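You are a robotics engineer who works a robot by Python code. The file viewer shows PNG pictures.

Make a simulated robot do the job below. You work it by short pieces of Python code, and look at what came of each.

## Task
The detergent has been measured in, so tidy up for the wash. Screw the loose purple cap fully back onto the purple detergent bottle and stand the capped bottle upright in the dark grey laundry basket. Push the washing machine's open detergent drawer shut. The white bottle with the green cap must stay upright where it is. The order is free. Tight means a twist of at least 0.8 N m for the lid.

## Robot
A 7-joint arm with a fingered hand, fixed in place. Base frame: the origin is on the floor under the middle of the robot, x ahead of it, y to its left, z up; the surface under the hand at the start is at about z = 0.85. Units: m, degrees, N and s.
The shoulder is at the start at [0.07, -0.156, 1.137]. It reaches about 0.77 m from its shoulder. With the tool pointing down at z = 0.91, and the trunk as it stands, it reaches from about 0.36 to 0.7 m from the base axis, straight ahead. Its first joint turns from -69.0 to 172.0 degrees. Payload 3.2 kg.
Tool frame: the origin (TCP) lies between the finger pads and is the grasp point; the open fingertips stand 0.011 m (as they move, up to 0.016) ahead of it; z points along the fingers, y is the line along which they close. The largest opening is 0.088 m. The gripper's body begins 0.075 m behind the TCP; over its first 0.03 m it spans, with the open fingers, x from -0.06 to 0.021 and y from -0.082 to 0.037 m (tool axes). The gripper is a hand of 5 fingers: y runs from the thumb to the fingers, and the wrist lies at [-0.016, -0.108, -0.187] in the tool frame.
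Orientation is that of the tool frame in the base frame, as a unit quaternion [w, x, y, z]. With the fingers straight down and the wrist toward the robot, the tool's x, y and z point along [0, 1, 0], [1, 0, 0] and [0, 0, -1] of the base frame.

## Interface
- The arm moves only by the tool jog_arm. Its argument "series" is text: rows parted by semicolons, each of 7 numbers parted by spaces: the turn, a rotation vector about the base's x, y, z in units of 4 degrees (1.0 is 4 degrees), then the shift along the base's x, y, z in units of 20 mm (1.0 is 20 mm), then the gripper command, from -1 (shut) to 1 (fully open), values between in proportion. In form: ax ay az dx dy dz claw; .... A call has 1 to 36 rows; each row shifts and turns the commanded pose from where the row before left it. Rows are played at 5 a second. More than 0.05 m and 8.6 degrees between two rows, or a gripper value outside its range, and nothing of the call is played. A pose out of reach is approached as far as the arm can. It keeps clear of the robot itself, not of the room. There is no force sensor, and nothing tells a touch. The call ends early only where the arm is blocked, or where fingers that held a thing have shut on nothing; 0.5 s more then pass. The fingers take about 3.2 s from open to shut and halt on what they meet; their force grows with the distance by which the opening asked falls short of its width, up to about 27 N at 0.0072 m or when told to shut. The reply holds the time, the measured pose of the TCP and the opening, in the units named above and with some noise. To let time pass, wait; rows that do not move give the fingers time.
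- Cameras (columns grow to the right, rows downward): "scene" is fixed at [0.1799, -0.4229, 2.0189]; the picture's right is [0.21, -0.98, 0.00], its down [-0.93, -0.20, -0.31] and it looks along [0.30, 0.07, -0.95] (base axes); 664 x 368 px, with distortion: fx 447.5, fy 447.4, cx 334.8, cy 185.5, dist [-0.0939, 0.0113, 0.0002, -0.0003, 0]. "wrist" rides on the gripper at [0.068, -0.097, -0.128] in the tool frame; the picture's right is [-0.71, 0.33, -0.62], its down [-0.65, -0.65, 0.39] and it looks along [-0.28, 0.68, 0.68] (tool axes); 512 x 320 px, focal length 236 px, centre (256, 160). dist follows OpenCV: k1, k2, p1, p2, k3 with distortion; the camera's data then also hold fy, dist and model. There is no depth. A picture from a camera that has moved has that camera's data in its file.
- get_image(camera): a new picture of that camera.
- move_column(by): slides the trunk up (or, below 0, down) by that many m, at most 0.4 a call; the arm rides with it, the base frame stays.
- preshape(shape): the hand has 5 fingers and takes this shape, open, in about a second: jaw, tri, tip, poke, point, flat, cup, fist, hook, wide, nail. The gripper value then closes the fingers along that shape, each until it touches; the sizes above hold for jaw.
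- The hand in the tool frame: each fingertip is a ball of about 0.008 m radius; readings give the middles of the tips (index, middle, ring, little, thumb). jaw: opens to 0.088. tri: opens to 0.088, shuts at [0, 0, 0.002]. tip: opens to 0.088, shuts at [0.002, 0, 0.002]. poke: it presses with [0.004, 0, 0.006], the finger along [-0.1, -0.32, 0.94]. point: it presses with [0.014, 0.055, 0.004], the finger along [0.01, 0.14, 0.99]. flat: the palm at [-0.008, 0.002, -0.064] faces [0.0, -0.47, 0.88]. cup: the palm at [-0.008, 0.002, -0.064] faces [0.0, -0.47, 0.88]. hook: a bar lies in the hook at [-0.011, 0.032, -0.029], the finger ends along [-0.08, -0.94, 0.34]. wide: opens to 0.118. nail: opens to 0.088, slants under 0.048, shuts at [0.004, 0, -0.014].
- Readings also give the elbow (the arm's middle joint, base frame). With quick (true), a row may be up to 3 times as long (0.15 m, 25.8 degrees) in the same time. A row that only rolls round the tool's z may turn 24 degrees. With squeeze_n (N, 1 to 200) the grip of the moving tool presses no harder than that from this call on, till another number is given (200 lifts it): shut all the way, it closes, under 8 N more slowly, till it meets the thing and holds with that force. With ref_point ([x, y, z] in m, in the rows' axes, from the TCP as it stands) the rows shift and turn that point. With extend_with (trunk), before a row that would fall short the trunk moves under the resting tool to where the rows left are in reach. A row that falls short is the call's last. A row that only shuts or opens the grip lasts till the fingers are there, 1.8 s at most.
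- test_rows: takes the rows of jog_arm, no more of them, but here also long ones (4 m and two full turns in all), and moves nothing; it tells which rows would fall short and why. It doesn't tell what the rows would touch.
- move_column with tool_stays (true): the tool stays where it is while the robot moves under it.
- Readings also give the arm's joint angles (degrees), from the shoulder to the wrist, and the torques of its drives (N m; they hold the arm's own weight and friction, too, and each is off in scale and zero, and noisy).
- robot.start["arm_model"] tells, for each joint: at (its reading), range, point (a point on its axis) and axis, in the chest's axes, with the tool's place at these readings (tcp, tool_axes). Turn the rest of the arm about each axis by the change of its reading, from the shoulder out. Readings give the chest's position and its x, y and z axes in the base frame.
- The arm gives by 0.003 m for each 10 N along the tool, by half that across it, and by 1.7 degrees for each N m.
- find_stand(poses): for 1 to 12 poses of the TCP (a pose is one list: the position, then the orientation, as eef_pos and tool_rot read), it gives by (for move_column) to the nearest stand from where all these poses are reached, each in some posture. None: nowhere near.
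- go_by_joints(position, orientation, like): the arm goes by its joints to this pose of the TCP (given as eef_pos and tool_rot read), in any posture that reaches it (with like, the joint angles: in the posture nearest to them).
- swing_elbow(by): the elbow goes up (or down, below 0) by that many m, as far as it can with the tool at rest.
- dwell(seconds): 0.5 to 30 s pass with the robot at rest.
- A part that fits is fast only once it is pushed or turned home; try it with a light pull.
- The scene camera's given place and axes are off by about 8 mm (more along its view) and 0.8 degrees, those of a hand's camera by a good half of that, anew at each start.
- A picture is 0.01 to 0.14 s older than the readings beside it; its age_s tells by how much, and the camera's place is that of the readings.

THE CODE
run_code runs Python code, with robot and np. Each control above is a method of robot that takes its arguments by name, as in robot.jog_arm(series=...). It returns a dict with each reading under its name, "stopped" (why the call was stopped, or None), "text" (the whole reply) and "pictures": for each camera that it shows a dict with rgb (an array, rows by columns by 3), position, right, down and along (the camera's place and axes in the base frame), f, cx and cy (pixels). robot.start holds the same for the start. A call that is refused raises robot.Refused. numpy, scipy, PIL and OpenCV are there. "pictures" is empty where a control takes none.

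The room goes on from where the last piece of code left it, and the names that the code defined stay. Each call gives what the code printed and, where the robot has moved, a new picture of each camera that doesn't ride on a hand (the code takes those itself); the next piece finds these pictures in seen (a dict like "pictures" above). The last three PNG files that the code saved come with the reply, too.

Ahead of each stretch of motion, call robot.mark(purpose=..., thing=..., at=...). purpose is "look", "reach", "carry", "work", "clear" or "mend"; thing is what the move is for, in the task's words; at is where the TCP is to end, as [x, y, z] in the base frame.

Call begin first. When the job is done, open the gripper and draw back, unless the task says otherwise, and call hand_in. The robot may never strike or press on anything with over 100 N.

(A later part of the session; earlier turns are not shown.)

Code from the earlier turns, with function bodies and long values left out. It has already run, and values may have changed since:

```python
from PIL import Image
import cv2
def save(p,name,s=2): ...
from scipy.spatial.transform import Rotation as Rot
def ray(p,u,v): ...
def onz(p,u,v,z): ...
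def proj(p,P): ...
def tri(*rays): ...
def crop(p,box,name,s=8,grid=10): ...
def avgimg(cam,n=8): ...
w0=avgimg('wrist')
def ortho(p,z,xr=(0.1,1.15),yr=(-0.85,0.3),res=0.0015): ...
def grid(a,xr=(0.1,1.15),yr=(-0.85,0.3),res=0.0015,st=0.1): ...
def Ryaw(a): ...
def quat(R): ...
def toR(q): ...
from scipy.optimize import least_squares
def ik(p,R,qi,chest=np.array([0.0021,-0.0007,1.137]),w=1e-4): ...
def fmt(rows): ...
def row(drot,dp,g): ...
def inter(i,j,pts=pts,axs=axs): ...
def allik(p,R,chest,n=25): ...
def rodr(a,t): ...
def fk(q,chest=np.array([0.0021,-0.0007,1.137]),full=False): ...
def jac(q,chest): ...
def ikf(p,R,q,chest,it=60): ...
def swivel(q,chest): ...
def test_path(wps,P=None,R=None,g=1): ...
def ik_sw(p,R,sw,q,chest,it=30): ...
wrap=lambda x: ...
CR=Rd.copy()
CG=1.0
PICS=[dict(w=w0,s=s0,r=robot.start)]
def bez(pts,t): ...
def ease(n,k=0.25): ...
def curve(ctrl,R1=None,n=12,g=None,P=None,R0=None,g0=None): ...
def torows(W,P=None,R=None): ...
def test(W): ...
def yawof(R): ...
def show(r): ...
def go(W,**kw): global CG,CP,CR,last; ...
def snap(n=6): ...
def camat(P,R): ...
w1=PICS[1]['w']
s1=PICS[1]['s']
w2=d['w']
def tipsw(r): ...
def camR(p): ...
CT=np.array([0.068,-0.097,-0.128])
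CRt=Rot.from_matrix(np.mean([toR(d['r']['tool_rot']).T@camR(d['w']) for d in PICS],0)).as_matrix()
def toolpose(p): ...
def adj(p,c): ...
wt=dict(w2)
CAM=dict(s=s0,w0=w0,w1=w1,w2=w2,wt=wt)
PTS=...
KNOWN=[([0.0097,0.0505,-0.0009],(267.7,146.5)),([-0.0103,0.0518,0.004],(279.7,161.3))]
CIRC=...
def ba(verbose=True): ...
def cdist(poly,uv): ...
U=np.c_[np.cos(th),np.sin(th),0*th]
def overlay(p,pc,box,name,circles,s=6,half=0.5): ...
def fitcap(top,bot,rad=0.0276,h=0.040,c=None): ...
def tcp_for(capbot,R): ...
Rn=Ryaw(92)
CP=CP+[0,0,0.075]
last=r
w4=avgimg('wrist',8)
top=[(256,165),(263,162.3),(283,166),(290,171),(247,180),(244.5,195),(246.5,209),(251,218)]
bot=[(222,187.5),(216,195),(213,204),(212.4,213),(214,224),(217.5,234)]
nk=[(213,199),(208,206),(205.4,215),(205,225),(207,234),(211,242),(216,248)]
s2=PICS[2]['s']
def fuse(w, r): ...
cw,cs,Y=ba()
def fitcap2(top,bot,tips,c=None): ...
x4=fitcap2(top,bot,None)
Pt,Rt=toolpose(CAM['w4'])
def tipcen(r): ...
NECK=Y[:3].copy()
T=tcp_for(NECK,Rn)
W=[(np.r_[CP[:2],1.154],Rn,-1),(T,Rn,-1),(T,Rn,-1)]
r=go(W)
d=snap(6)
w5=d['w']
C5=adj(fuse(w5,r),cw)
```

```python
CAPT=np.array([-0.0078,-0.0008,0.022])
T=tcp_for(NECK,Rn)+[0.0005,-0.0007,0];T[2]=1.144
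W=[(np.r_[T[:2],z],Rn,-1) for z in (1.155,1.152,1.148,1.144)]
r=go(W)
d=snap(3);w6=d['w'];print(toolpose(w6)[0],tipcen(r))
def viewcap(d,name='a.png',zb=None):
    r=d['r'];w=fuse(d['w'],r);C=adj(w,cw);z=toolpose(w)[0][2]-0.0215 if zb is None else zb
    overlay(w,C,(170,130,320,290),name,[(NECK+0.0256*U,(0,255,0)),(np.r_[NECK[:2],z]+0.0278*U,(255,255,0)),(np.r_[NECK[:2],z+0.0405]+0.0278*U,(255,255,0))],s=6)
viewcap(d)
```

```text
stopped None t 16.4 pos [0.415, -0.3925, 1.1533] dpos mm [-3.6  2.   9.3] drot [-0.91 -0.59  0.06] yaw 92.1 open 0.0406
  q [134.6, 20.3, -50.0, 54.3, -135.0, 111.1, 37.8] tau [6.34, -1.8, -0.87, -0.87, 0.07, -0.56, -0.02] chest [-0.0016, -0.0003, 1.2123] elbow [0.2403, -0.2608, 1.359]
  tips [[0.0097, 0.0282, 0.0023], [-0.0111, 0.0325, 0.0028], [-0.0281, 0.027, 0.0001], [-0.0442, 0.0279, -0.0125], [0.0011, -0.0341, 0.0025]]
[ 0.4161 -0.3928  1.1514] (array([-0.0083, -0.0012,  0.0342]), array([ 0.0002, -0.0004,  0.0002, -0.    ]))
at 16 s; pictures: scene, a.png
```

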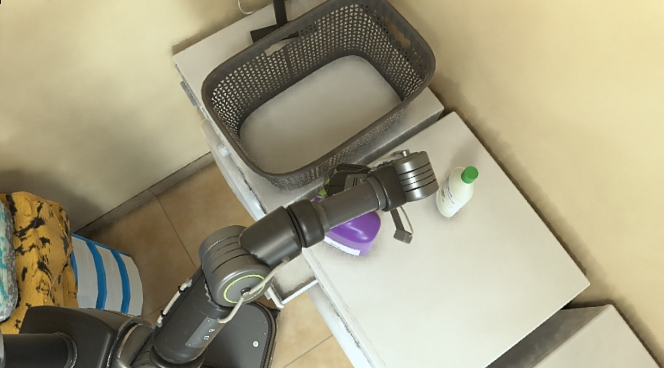

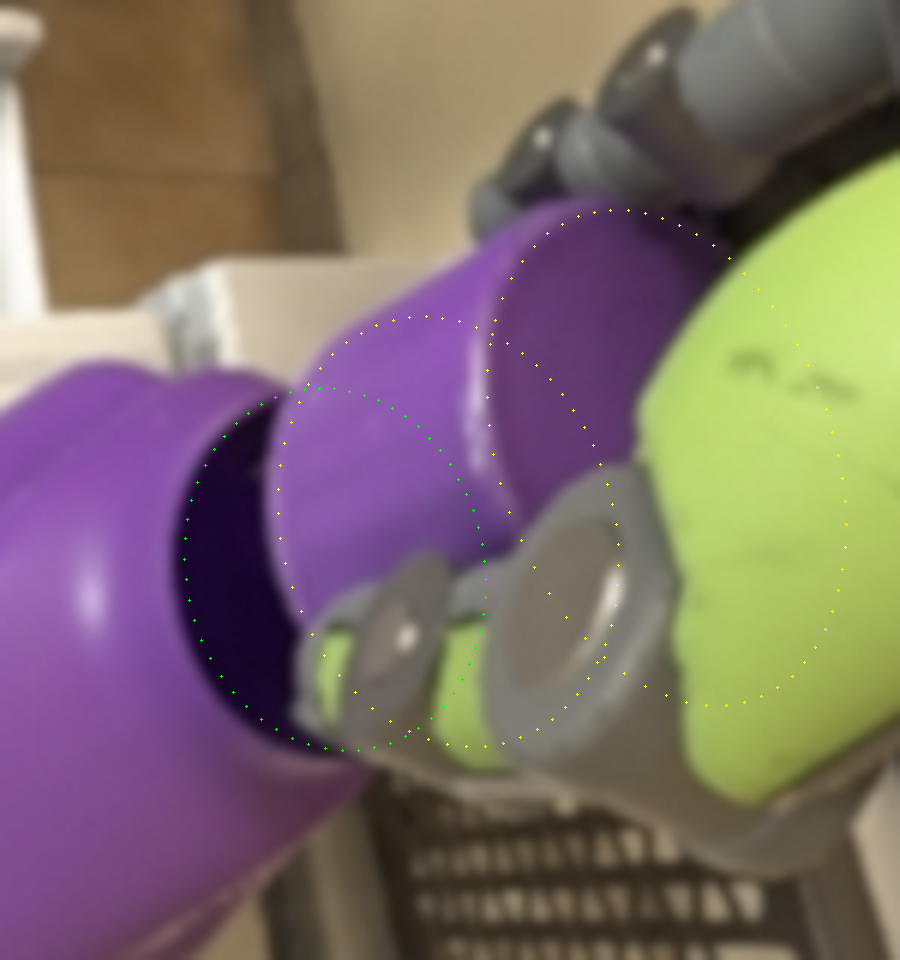

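```python
from scipy.ndimage import map_coordinates,gaussian_filter
def edgepts(p,pc,P,half=0.5,rng=4,minc=8,ch=None):
    uv=proj(pc,P)-half;t=np.gradient(uv,axis=0);t/=np.linalg.norm(t,axis=1)[:,None];n=np.c_[t[:,1],-t[:,0]]
    img=p['rgb'].astype(float);s=np.arange(-rng,rng+.01,.25);out=[]
    for a,b in zip(uv,n):
        q=a+s[:,None]*b
        pr=np.array([map_coordinates(img[...,c],[q[:,1],q[:,0]],order=1) for c in range(3)])
        g=np.linalg.norm(np.gradient(gaussian_filter(pr,(0,2)),axis=1),axis=0)*4;k=g.argmax()
        if g[k]>minc and 2<k<len(s)-3: out.append(tuple(q[k]))
    return out
for nm,d in (('w5',PICS[5]),('w6',PICS[6])):
    CAM[nm]=fuse(d['w'],d['r']);C=adj(CAM[nm],cw);P=(NECK+0.0256*U);uv=proj(C,P)
    e=edgepts(d['w'],C,P[::5]);e=[q for q in e if q[0]<212 or (q[0]<218 and q[1]>245)];CIRC['neck'][nm]=e;print(len(e))
for k in('led','estop','dr_l','dr_r','dr_in'):
    for nm in('w5','w6'):
        g=lambda p:cv2.cvtColor(p['rgb'],cv2.COLOR_RGB2GRAY)
        a=np.array([[PTS[k]['w4']]],np.float32)
        b,st,er=cv2.calcOpticalFlowPyrLK(g(w4),g(CAM[nm]),a,None,winSize=(13,13),maxLevel=2);PTS[k][nm]=tuple(b[0,0].astype(float))
cw,cs,Y=ba()
def wrench(r,r0,at):
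    q=np.array(r['joint angles']);ch=np.array(r['chest position']);p,R,pts,axs=fk(q,ch,True);at=np.array(at)-np.array(r['eef_pos'])+p
    J=np.vstack([np.cross(axs,at-pts).T,axs.T]);dt=np.array(r['joint torques'])-np.array(r0['joint torques'])
    wg=1/np.array([.6,.6,.4,.4,.2,.2,.06])
    F=np.linalg.lstsq(J.T*wg[:,None],-dt*wg,rcond=None)[0];F3=np.linalg.lstsq(J[:3].T*wg[:,None],-dt*wg,rcond=None)[0]
    return F,F3,J[:3].T@F3+dt
for i in (4,6): print(wrench(PICS[i]['r'],PICS[5]['r'],[0.425,-0.394,1.13]))
crop(s1,(325,188,368,228),'a.png',20,5)
```

```text
15
12
rms 0.6197778748292169 max 3.356258487289353
wrist [-0.001   0.0031  0.0031] [0.1165 0.5406 0.1036] [0.0008 0.0009 0.0009]
scene [ 0.0001 -0.0038  0.0133] [-0.3965  0.2793  0.6842]
lab_b [ 0.3705 -0.4465  0.8673]
lab_t [ 0.3682 -0.4464  0.9469]
wmbl [ 0.839  -0.6402  0.8508]
drbr [ 0.8414 -0.6096  0.8511]
leaf [ 0.555  -0.6236  0.9389]
wmfl [ 0.429  -0.2267  0.843 ]
led [ 0.0625 -0.1386  0.2275]
estop [0.0671 0.1477 0.2411]
dr_l [ 0.3275 -0.1431  0.8164]
dr_r [ 0.2045 -0.2678  0.817 ]
dr_in [ 0.2239 -0.2739  0.8055]
dryfr [ 0.4344 -0.1937  0.8422]
neck [ 0.4261 -0.3951  1.1024  0.0256] [0.0005 0.0006 0.0011 0.0002]
cap [ 0.2393 -0.6078  0.8885  0.0277  0.8479] [0.0013 0.001  0.0022 0.0003 0.0028]
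(array([-8.0107, -1.3571,  9.273 , -0.7166, -1.3268, -0.6502]), array([-2.2611, -5.4535, 10.024 ]), array([-0.457 , -0.1315,  0.3876, -0.5358, -0.167 ,  0.0127,  0.0199]))
(array([-8.4252,  2.8537, 15.9183, -0.9194, -1.4162, -0.5573]), array([-1.8017, -2.035 , 16.6844]), array([-0.9733, -0.3321, -0.032 , -0.5524,  0.0559, -0.02  ,  0.0751]))
at 16 s; pictures: a.png
```

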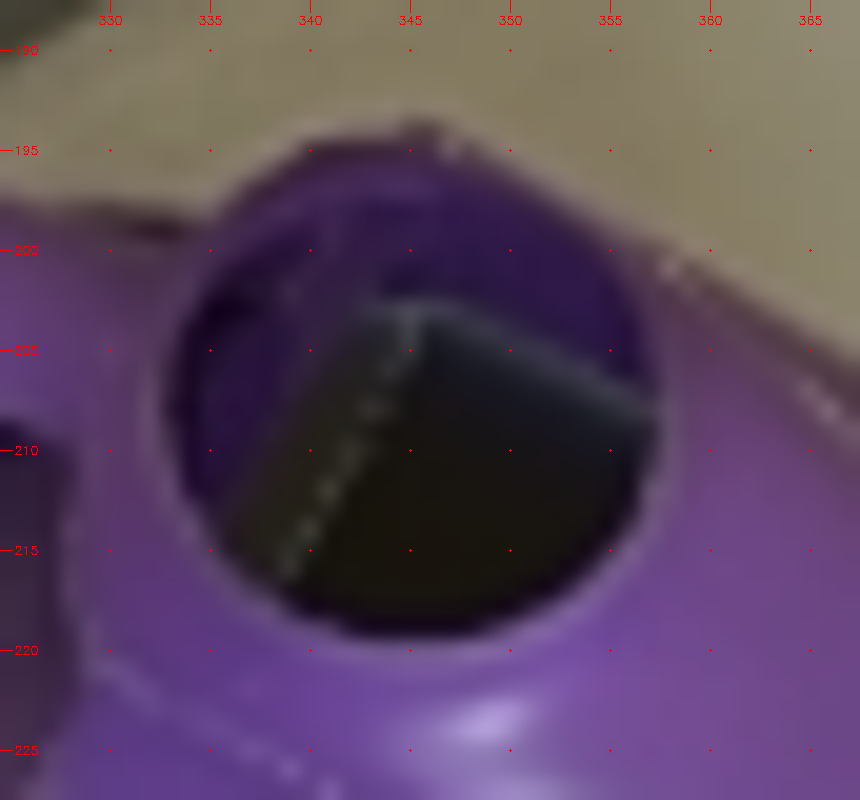

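```python
NECK=Y[:3].copy()
def turn(a0,a1,z0,z1,off=(0,0),off1=None,g=-1,step=8.4,capt=None):
    capt=CAPT if capt is None else capt;off=np.array(off,float);off1=off if off1 is None else np.array(off1,float)
    n=int(np.ceil(abs(a1-a0)/step));W=[]
    for k in range(1,n+1):
        s=k/n;R=Ryaw(a0+(a1-a0)*s);p=NECK-R@capt;p[:2]+=off+(off1-off)*s;p[2]=z0+(z1-z0)*s;W.append((p,R,g))
    return W
robot.mark(purpose='work',thing='purple cap',at=[float(v) for v in turn(92,-34,1.148,1.146)[-1][0]])
W=turn(92,42,1.1485,1.148,off=(0.0013,-0.001))
r=go(W)
d=snap(3);print(toolpose(d['w'])[0],tipcen(r));viewcap(d)
def capw(d):
    P,R=toolpose(fuse(d['w'],d['r']));return P+R@np.r_[tipcen(d['r'])[0][:2],0.0]
print(capw(d))
```

```text
stopped None t 18.1 pos [0.4218, -0.3875, 1.1488] dpos mm [-0.9  2.3  0.8] drot [ 0.3   0.12 -0.05] yaw 41.9 open 0.0388
  q [146.4, 6.8, -59.6, 86.3, -118.0, 85.6, 65.7] tau [10.59, -3.1, -3.4, -4.28, 0.84, 0.19, -0.04] chest [0.0006, -0.0021, 1.2114] elbow [0.216, -0.2069, 1.4072]
  tips [[0.0083, 0.0276, 0.0028], [-0.0097, 0.0323, 0.0033], [-0.0279, 0.0274, 0.0], [-0.0442, 0.0279, -0.0125], [-0.0007, -0.0337, 0.002]]
[ 0.4216 -0.3884  1.1481] (array([-0.0097, -0.0012,  0.0338]), array([ 0.0002, -0.0003,  0.0001, -0.    ]))
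[ 0.4273 -0.3959  1.1484]
at 18 s; pictures: scene, a.png
```

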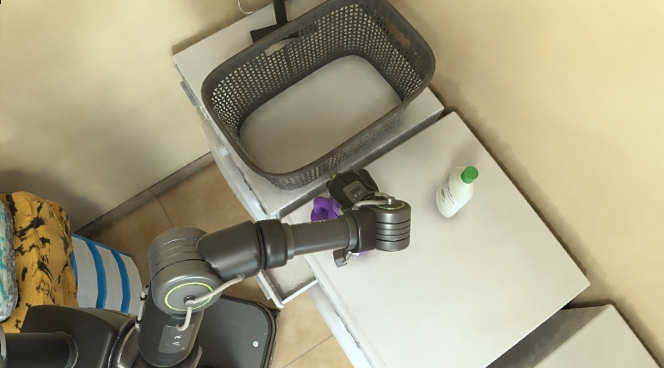

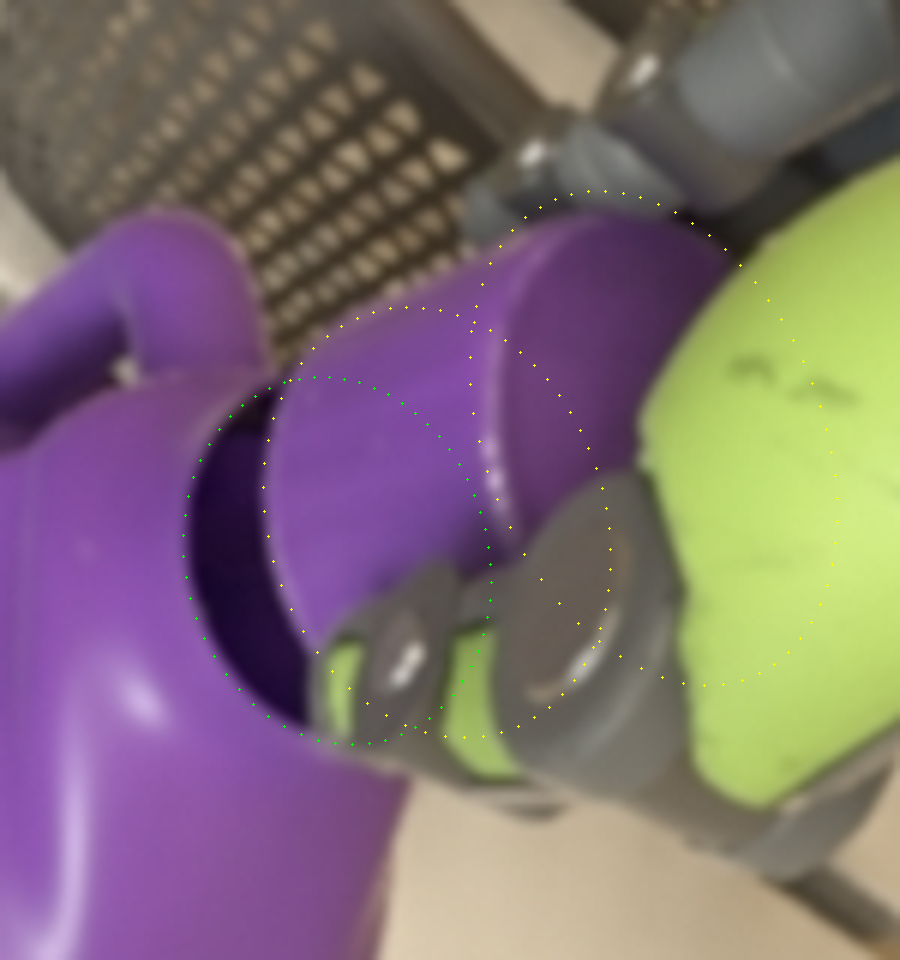

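```python
w7=avgimg('wrist',8);PICS[7]['w']=w7
a=np.hstack([PICS[i]['w']['rgb'][150:255,195:300] for i in (3,5,6,7)]);a=np.array(Image.fromarray(a).resize((420*4,105*4),Image.BICUBIC));Image.fromarray(a).save('b.png')
crop(w7,(190,145,305,260),'a.png',9,5)
s7=PICS[7]['s']
a=np.hstack([s1['rgb'][180:270,300:400],s7['rgb'][180:270,300:400]]);Image.fromarray(a).resize((1600,720),Image.BICUBIC).save('c.png')
```

```text
at 18 s; pictures: b.png, a.png, c.png
```

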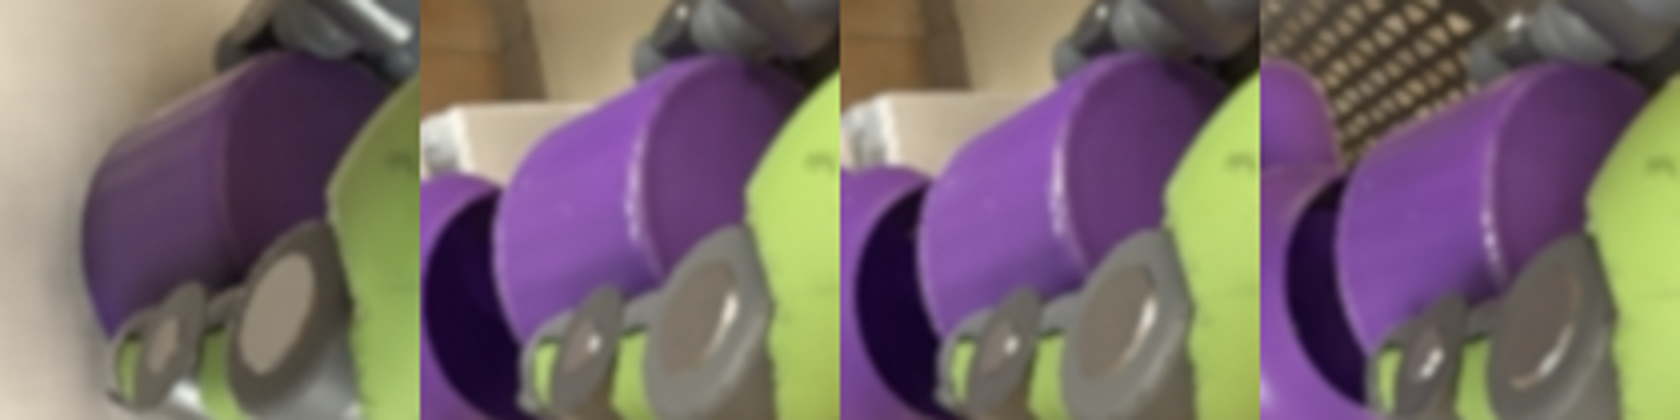

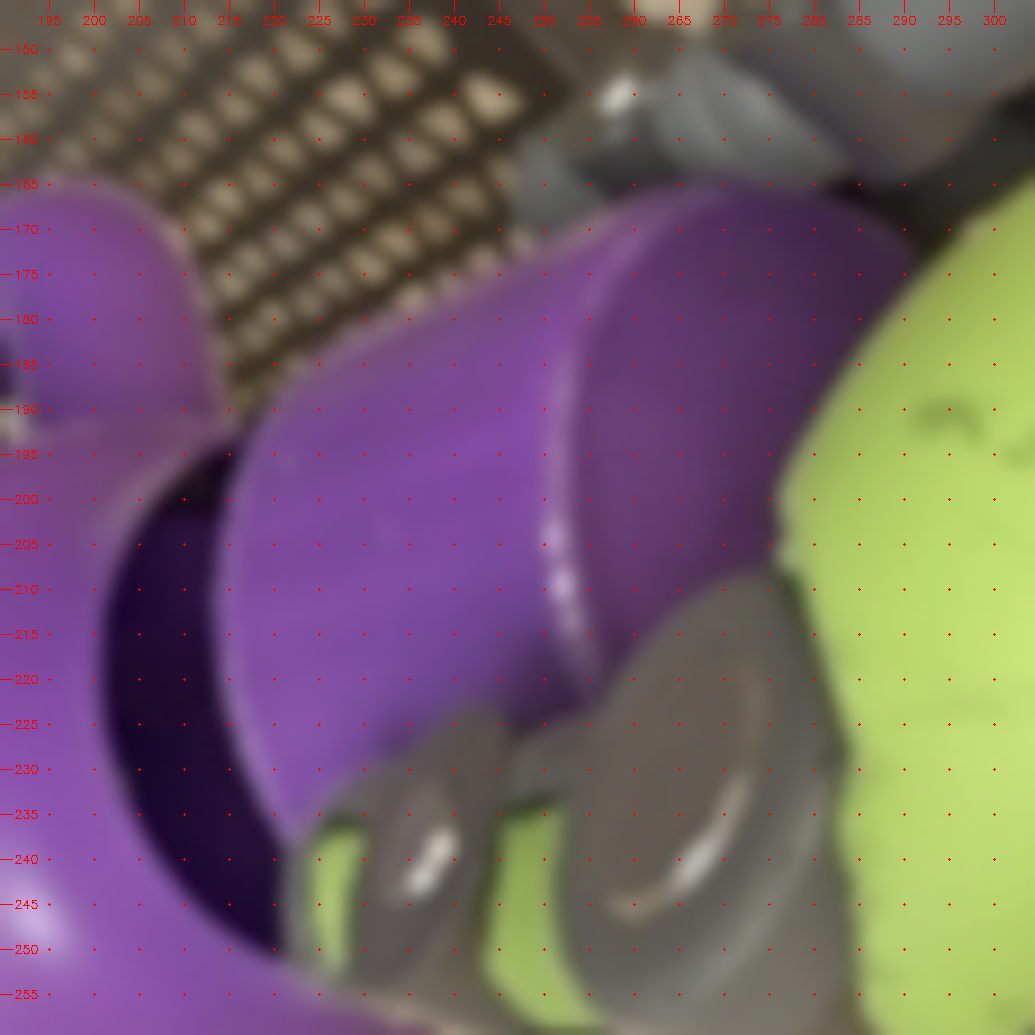

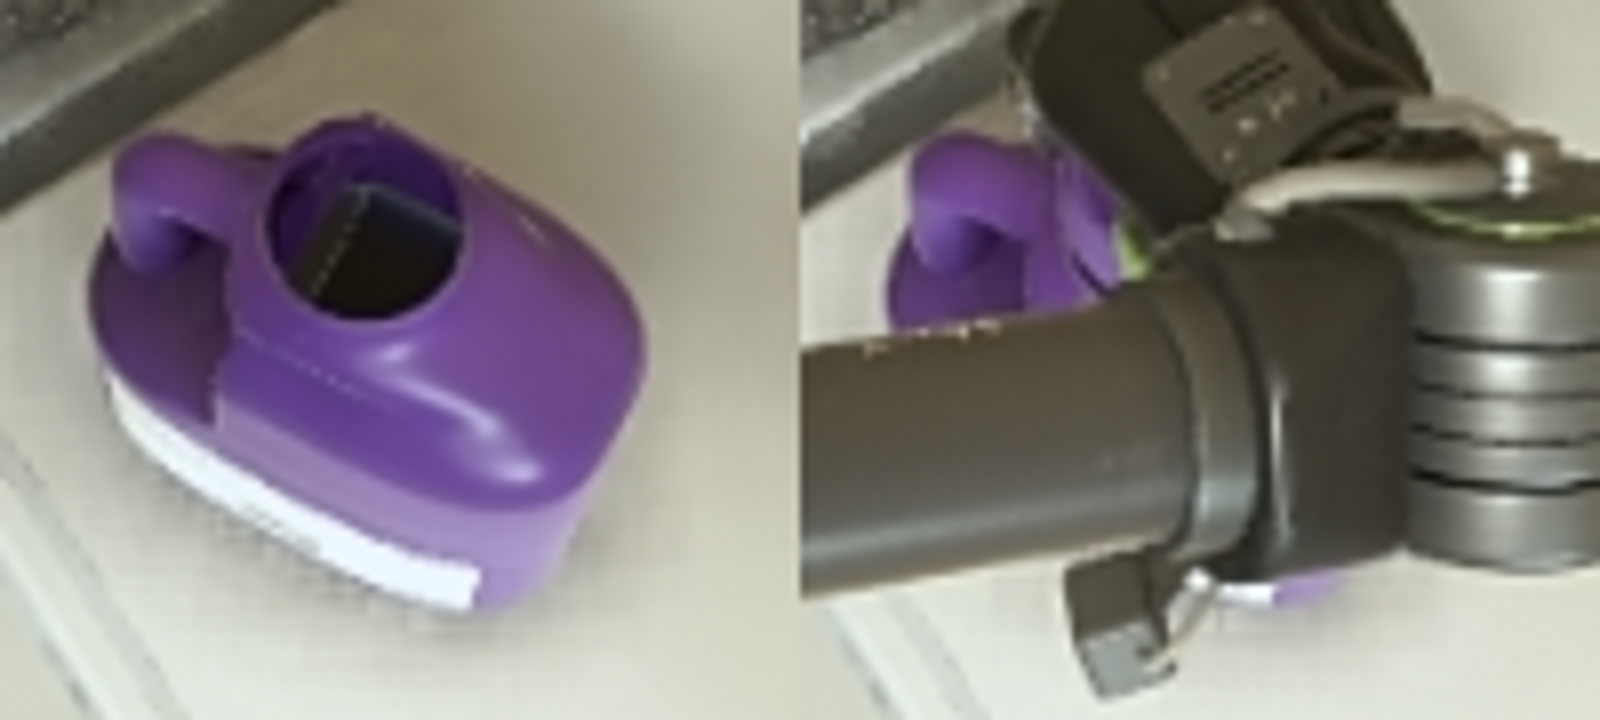

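```python
def fitcap3(top,bot,r,z=0.0215):
    C=adj(wt,cw);rad=0.0277;h=0.0405;tc=tipcen(r)[0][:2]
    def f(x):
        M=Rot.from_rotvec([x[3],x[4],0]).as_matrix()
        return np.r_[cdist(proj(C,x[:3]+([0,0,-h]+rad*U)@M.T),np.array(top)+.5)/.6,cdist(proj(C,x[:3]+rad*U@M.T),np.array(bot)+.5)/.6,(x[2]-z)/0.002,((x[:3]+M@[0,0,-0.019])[:2]-tc)/0.001]
    R=least_squares(f,[-0.008,0,0.022,0,0],x_scale=0.001);return R.x[:3],np.degrees(R.x[3:]),np.abs(R.fun).max()
print('w3',fitcap3([(257,165),(263,162),(283,164.5),(290,168),(250,180),(248.5,195),(251.5,210)],[(224,184),(218,193),(215,205),(215.5,217),(218.5,227),(222,234)],PICS[3]['r']))
print('w7',fitcap3([(262,166.5),(269,165),(283,167),(290,171.5),(254.5,178),(251.5,190),(251,203),(253,214),(255.5,220)],[(222,186),(216.3,194),(213.5,203),(213,213),(214.5,224),(218,234)],PICS[7]['r']))
```

```text
w3 (array([-0.0083,  0.001 ,  0.0217]), array([-2.0021,  0.1558]), np.float64(1.2203401952666972))
w7 (array([-0.007 , -0.0013,  0.0222]), array([-2.0766,  4.8682]), np.float64(1.4719379589510848))
at 18 s; pictures: none, as the robot has not moved
```

```python
CAPT=np.array([-0.0072,-0.0015,0.022])
B=CP+CR@CAPT;print(B)
W=[]
for s in (0.25,0.5,0.75,1.0):
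    R=Ryaw(42)@Rot.from_euler('y',-4.3*min(1,s*1.5),degrees=True).as_matrix()
    W.append((B+Ryaw(42)[:,0]*0.0008*min(1,2*s)+[0,0,-0.007*s]-R@CAPT,R,-1))
r=go(W)
d=snap(3);print(toolpose(d['w'])[0],tipcen(r),capw(d));viewcap(d)
```

```text
[ 0.4264 -0.3961  1.126 ]
stopped None t 19.2 pos [0.4198, -0.3879, 1.1407] dpos mm [-1.3  0.1  0.3] drot [-0.06  0.06 -0.06] yaw 41.9 open 0.0415
  q [148.2, 3.7, -59.5, 92.8, -116.1, 80.6, 60.4] tau [11.07, -3.36, -3.09, -3.81, 0.88, 0.46, 0.05] chest [0.001, -0.0026, 1.2114] elbow [0.2124, -0.1941, 1.414]
  tips [[0.0076, 0.0275, 0.0027], [-0.0095, 0.0326, 0.003], [-0.0274, 0.0285, -0.0007], [-0.0442, 0.0279, -0.0125], [-0.0008, -0.0325, 0.0016]]
[ 0.4198 -0.3871  1.139 ] (array([-0.0107, -0.0006,  0.0334]), array([ 0.0001, -0.0002,  0.0001, -0.    ])) [ 0.4265 -0.3959  1.1406]
at 19 s; pictures: scene, a.png
```

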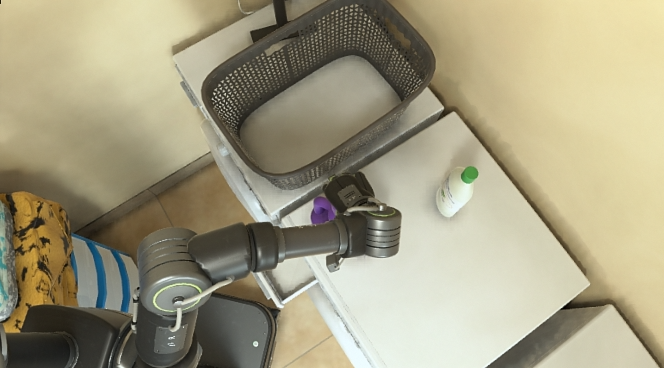

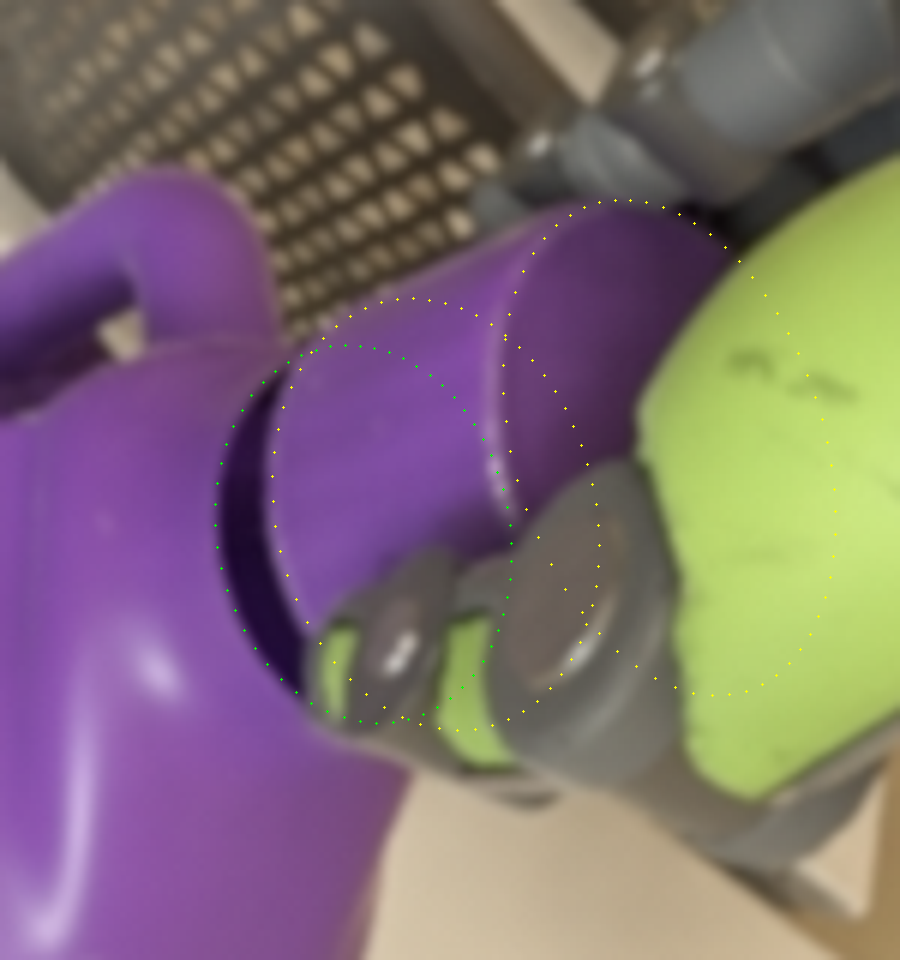

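```python
W=[(CP+[0,0,-0.003*k],CR,-1) for k in (1,2,3,4)]
r=go(W)
d=snap(3);print(toolpose(d['w'])[0],tipcen(r),capw(d));viewcap(d)
```

```text
stopped None t 20.3 pos [0.4202, -0.387, 1.1291] dpos mm [-0.9  1.   0.7] drot [-0.12  0.21 -0.06] yaw 41.9 open 0.0414
  q [148.3, 5.0, -58.1, 93.5, -116.7, 78.6, 59.5] tau [10.35, -3.02, -2.69, -3.64, 1.04, 0.35, 0.01] chest [0.0009, -0.0026, 1.2118] elbow [0.2148, -0.1991, 1.4136]
  tips [[0.0076, 0.0275, 0.0027], [-0.0095, 0.0326, 0.003], [-0.0274, 0.0285, -0.0007], [-0.0442, 0.0279, -0.0125], [-0.0008, -0.0325, 0.0016]]
[ 0.4206 -0.3878  1.1279] (array([-0.0107, -0.0006,  0.0334]), array([ 0.0001, -0.0002,  0.0001, -0.    ])) [ 0.4271 -0.3958  1.1293]
at 20 s; pictures: scene, a.png
```

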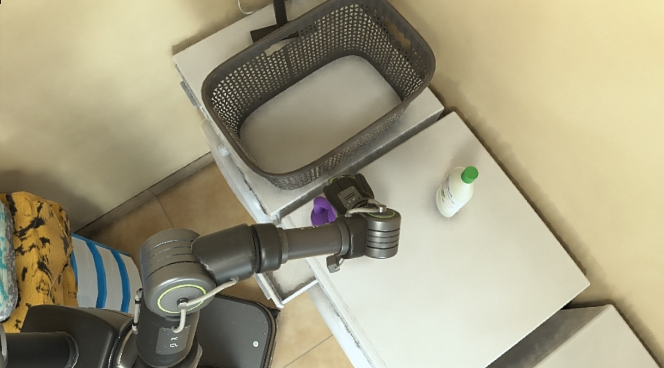

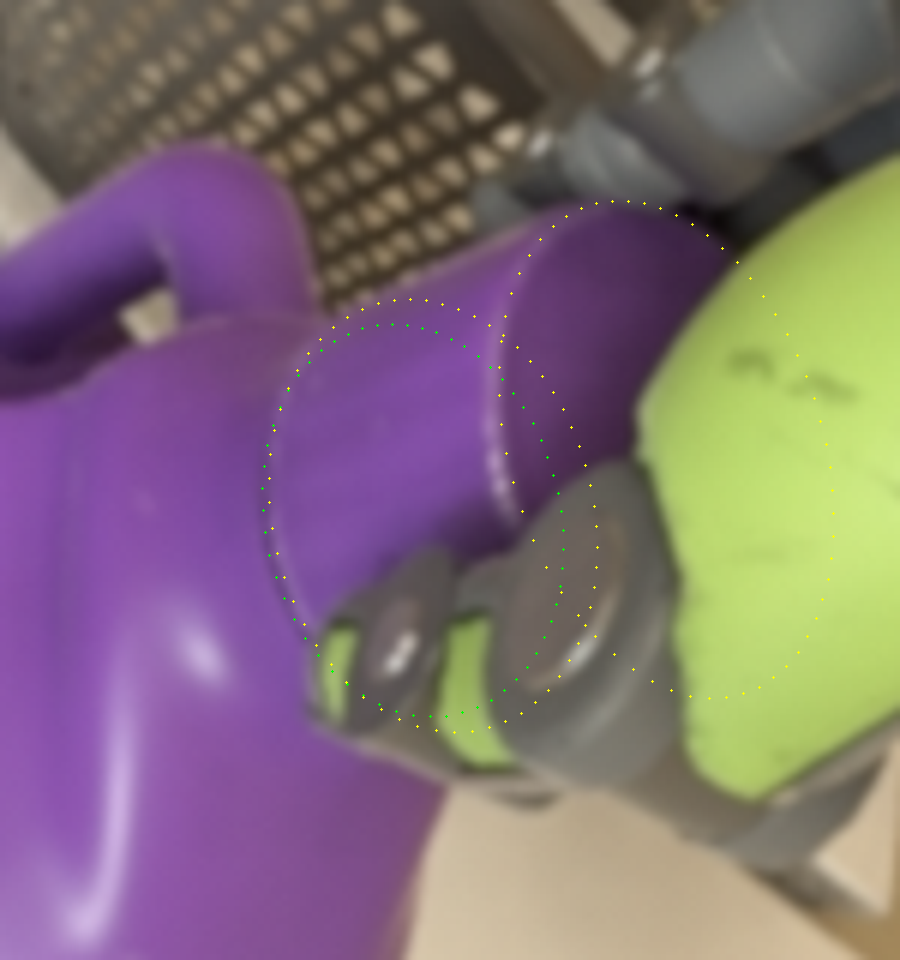

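```python
W=[(CP+[0,0,-0.003*k],CR,-1) for k in (1,2)]
r=go(W)
d=snap(3);print(toolpose(d['w'])[0],tipcen(r),capw(d));viewcap(d)
```

```text
stopped None t 21.0 pos [0.4206, -0.3871, 1.1231] dpos mm [-0.5  0.9  0.7] drot [-0.06  0.06 -0.06] yaw 41.9 open 0.0414
  q [147.8, 5.3, -57.8, 93.8, -116.3, 78.0, 58.9] tau [10.32, -3.12, -2.39, -3.88, 1.03, 0.25, 0.01] chest [0.0003, -0.0026, 1.2118] elbow [0.213, -0.2009, 1.4144]
  tips [[0.0076, 0.0275, 0.0027], [-0.0095, 0.0326, 0.003], [-0.0274, 0.0285, -0.0007], [-0.0442, 0.0279, -0.0125], [-0.0008, -0.0325, 0.0016]]
[ 0.4204 -0.3883  1.1225] (array([-0.0107, -0.0006,  0.0334]), array([ 0.0001, -0.0002,  0.0001, -0.    ])) [ 0.4272 -0.396   1.1236]
at 21 s; pictures: scene, a.png
```

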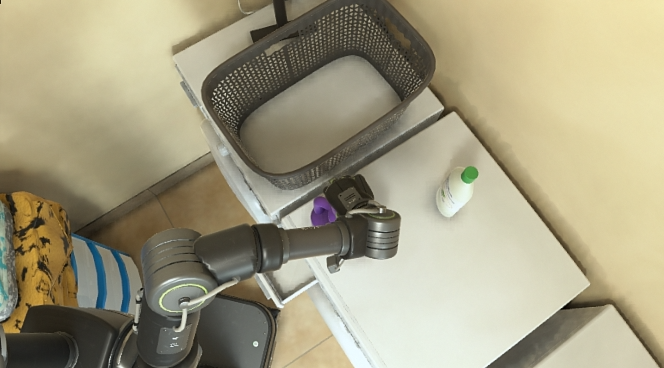

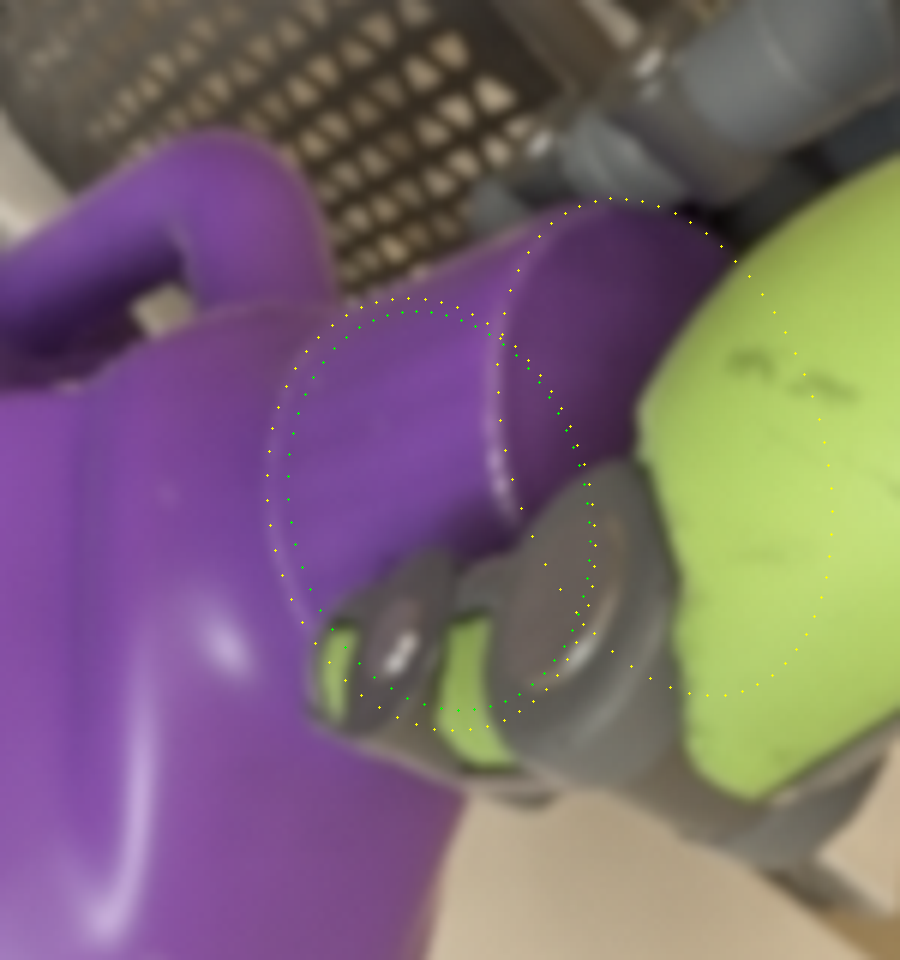

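```python
W=[(CP+[0,0,-0.0035*k],CR,-1) for k in (1,2)]
r=go(W)
d=snap(3);print(toolpose(d['w'])[0],tipcen(r),capw(d));viewcap(d)
```

```text
stopped None t 21.6 pos [0.4199, -0.3873, 1.1214] dpos mm [-1.2  0.7  6. ] drot [-0.17  0.11 -0.06] yaw 41.9 open 0.0413
  q [147.4, 5.3, -57.6, 94.0, -116.1, 77.5, 58.5] tau [7.38, -2.38, -1.51, -2.93, 0.62, 0.14, -0.01] chest [-0.001, -0.0005, 1.2125] elbow [0.2141, -0.2014, 1.4104]
  tips [[0.0076, 0.0275, 0.0027], [-0.0096, 0.0331, 0.0042], [-0.0274, 0.0285, -0.0007], [-0.0442, 0.0279, -0.0125], [-0.0008, -0.0325, 0.0016]]
[ 0.4194 -0.3872  1.1195] (array([-0.0107, -0.0005,  0.0335]), array([-0.0001,  0.0001, -0.0001,  0.    ])) [ 0.4264 -0.3955  1.1213]
at 22 s; pictures: scene, a.png
```

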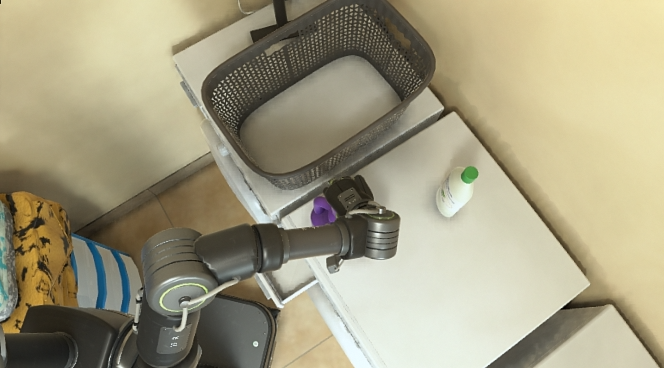

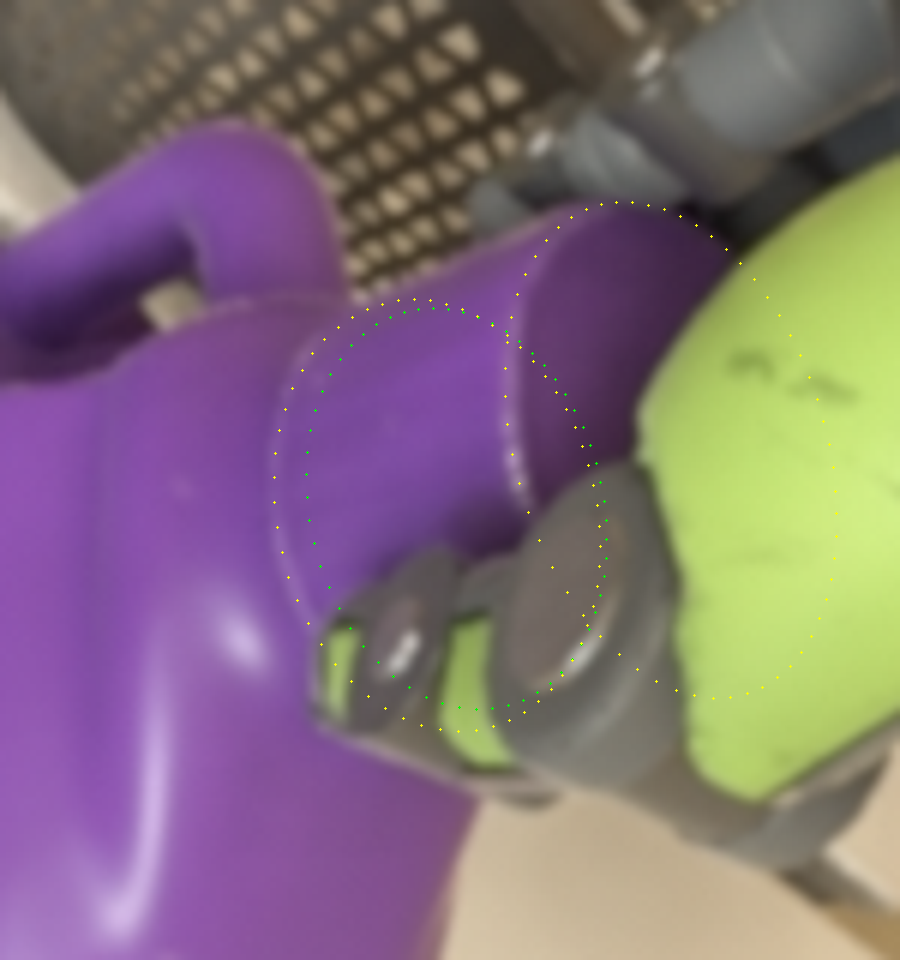

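```python
AXC=np.array([0.4270,-0.3960,0])
def spin(da,dz=0,g=None,step=8.4,ax=None,P=None,R=None):
    ax=AXC if ax is None else ax;g=CG if g is None else g;P=CP if P is None else P;R=CR if R is None else R
    n=int(np.ceil(abs(da)/step));W=[]
    for k in range(1,n+1):
        M=Rot.from_euler('z',da*k/n,degrees=True).as_matrix();W.append((ax+M@(P-ax)+[0,0,dz*k/n],M@R,g))
    return W
for da in (-95,-85,-80,-75,-70):
    W=spin(da,-0.0005);t=test(W);print(da,t[:120])
    if t.startswith('every'):break
r=go(W)
d=snap(3);print(toolpose(d['w'])[0],tipcen(r),capw(d));viewcap(d)
def cmpb(s,name='c.png'):
    a=np.hstack([s1['rgb'][180:270,300:400],s['rgb'][180:270,300:400]]);Image.fromarray(a).resize((1200,540),Image.BICUBIC).save(name)
cmpb(d['s']);save(d['w'],'w.png',2)
```

```text
-95 would fall short: row 10, 12 (row 10: the arm would meet the robot's body; short by 0.0 m and 3.0 degrees; another postu
-85 would fall short: row 11 (row 11: the arm would meet the robot's body; short by 0.001 m and 7.0 degrees; another posture
-80 would fall short: row 10 (row 10: the arm would meet the robot's body; short by 0.001 m and 4.0 degrees; another posture
-75 every row is in reach
stopped None t 24.5 pos [0.4331, -0.3866, 1.119] dpos mm [-0.1  1.6  4.1] drot [0.09 0.05 0.03] yaw -33.0 open 0.0409
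  q [154.7, -19.5, -48.5, 117.7, -118.3, 31.0, 132.1] tau [5.71, -0.01, -3.16, -1.69, -0.1, -0.07, 0.07] chest [-0.0008, -0.0003, 1.2119] elbow [0.1904, -0.0922, 1.4226]
  tips [[0.0091, 0.028, 0.0031], [-0.0096, 0.0331, 0.0042], [-0.0278, 0.0283, 0.0009], [-0.0442, 0.0279, -0.0125], [0.0014, -0.0314, 0.0025]]
[ 0.4319 -0.387   1.1192] (array([-0.0096,  0.0001,  0.0334]), array([ 0.0002, -0.0004,  0.0002, -0.    ])) [ 0.4274 -0.3949  1.1198]
at 24 s; pictures: scene, a.png, c.png, w.png
```

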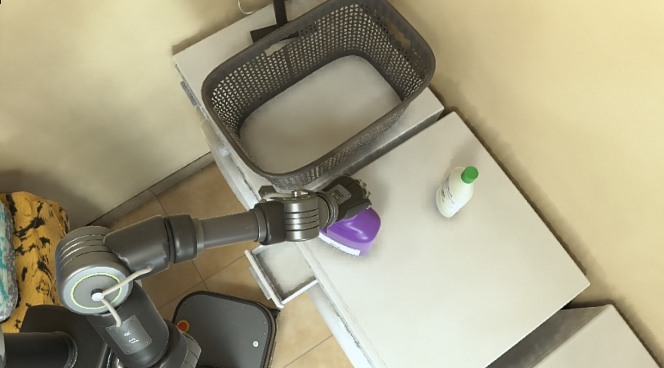

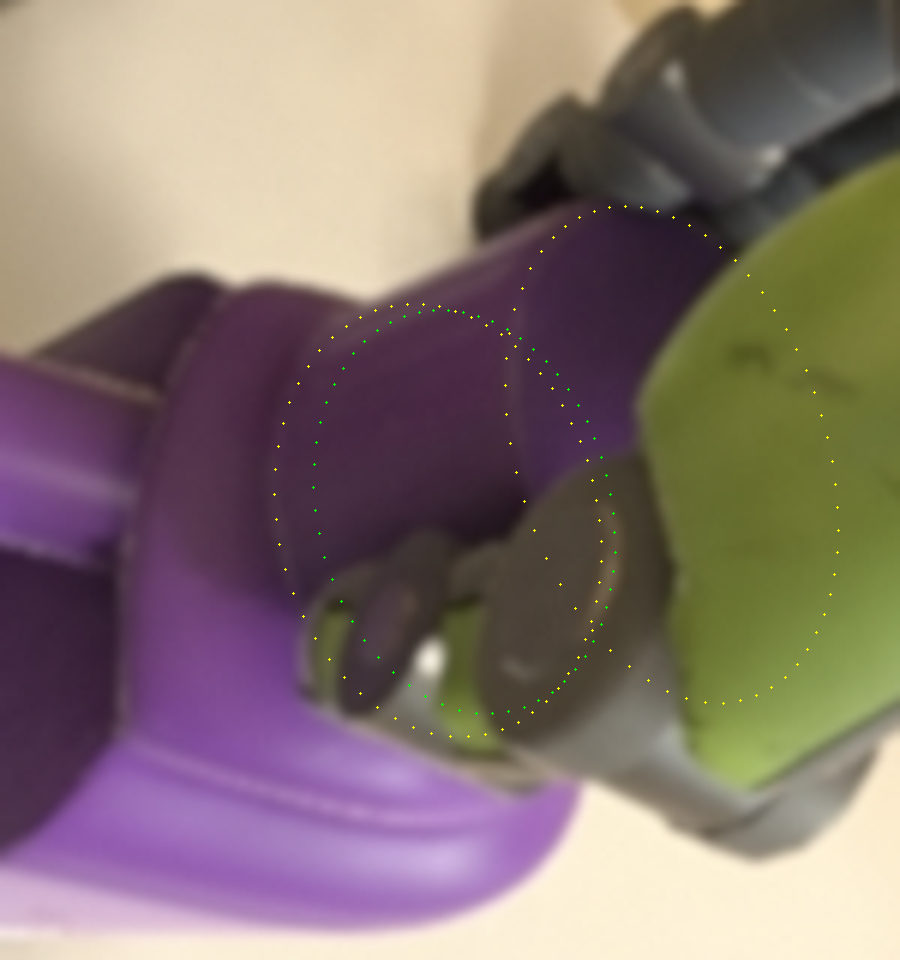

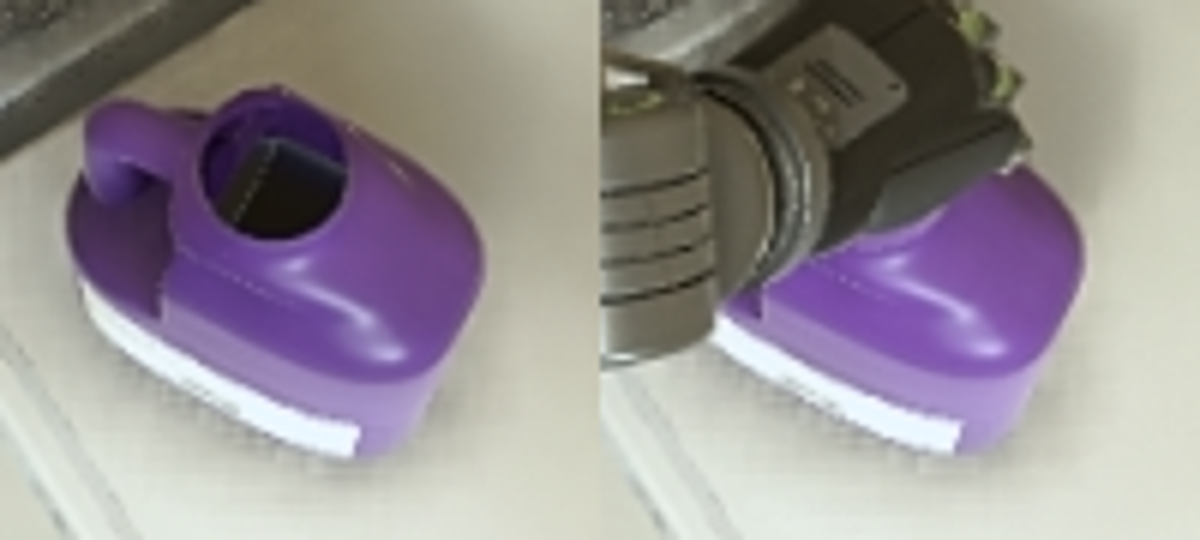

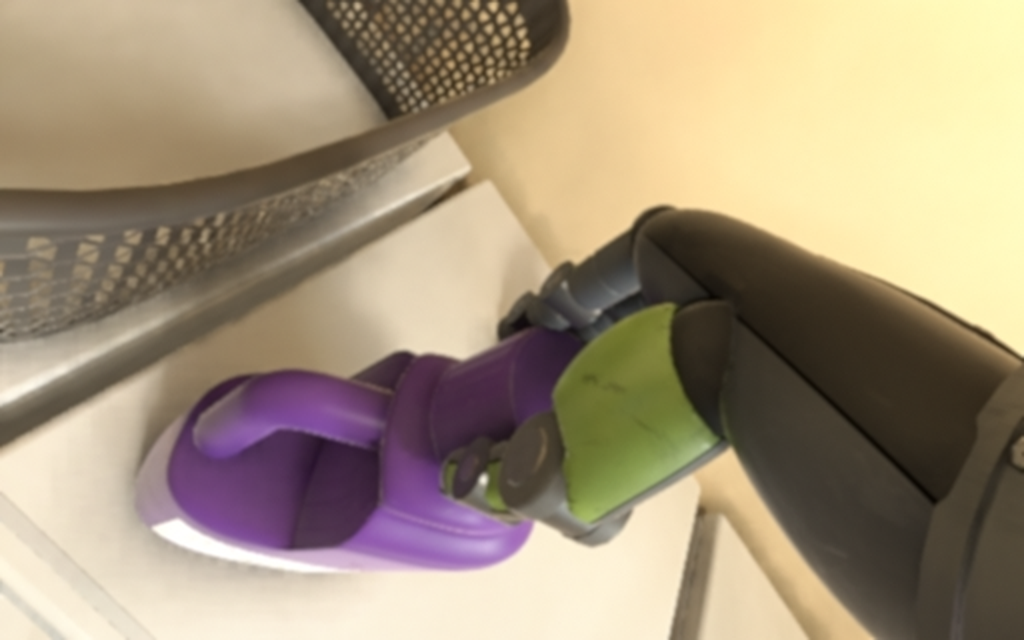

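```python
AXC=np.array([0.4270,-0.3958,0])
GT=np.array([-0.0065,-0.0005,0])
def gpose(a,z): R=Ryaw(a);p=AXC-R@GT;p[2]=z;return p,R
def rewind(a1,z,g=0.7):
    a0=yawof(CR);W=[(CP,CR,g)];n=int(np.ceil((a1-a0)/8.3));p0,R0=gpose(a0,z);dR=Rot.from_matrix(R0.T@CR).as_rotvec();dp=CP-p0
    for k in range(1,n+1):
        p,R=gpose(a0+(a1-a0)*k/n,z);s=max(0,1-k/4)
        W.append((p+dp*max(0,1-k/2),R@Rot.from_rotvec(dR*s).as_matrix(),g))
    return W
W=rewind(92,1.119)
W=[(np.r_[CP[:2],1.1185],CR,-1),(np.r_[CP[:2],1.1185],CR,0.7)]+W[1:]
W[2][0][2]=1.119
W+=[(W[-1][0],W[-1][1],-1)]
t=test(W);print(t)
if t.startswith('every'):
    robot.mark(purpose='work',thing='purple cap',at=[float(v) for v in W[-1][0]])
    r=go(W)
    d=snap(3);print(toolpose(d['w'])[0],tipcen(r),capw(d));viewcap(d);cmpb(d['s'])
```

```text
every row is in reach
stopped None t 31.6 pos [0.4197, -0.3942, 1.1199] dpos mm [-0.8  1.3  0.9] drot [-0.23 -0.    0.06] yaw 92.1 open 0.0419
  q [135.5, 24.6, -41.7, 56.1, -142.5, 105.2, 39.1] tau [12.7, -3.37, -1.41, -4.16, 0.55, 0.69, -0.01] chest [0.0007, -0.0017, 1.2103] elbow [0.2379, -0.2749, 1.3519]
  tips [[0.0106, 0.0276, 0.0031], [-0.0099, 0.0312, 0.0027], [-0.0278, 0.0252, 0.0001], [-0.0431, 0.026, -0.0114], [-0.0011, -0.0351, 0.0016]]
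[ 0.4201 -0.395   1.1178] (array([-0.0068, -0.0018,  0.0338]), array([ 0.0004, -0.0007,  0.0004, -0.0001])) [ 0.4268 -0.3962  1.1189]
at 32 s; pictures: scene, a.png, c.png
```

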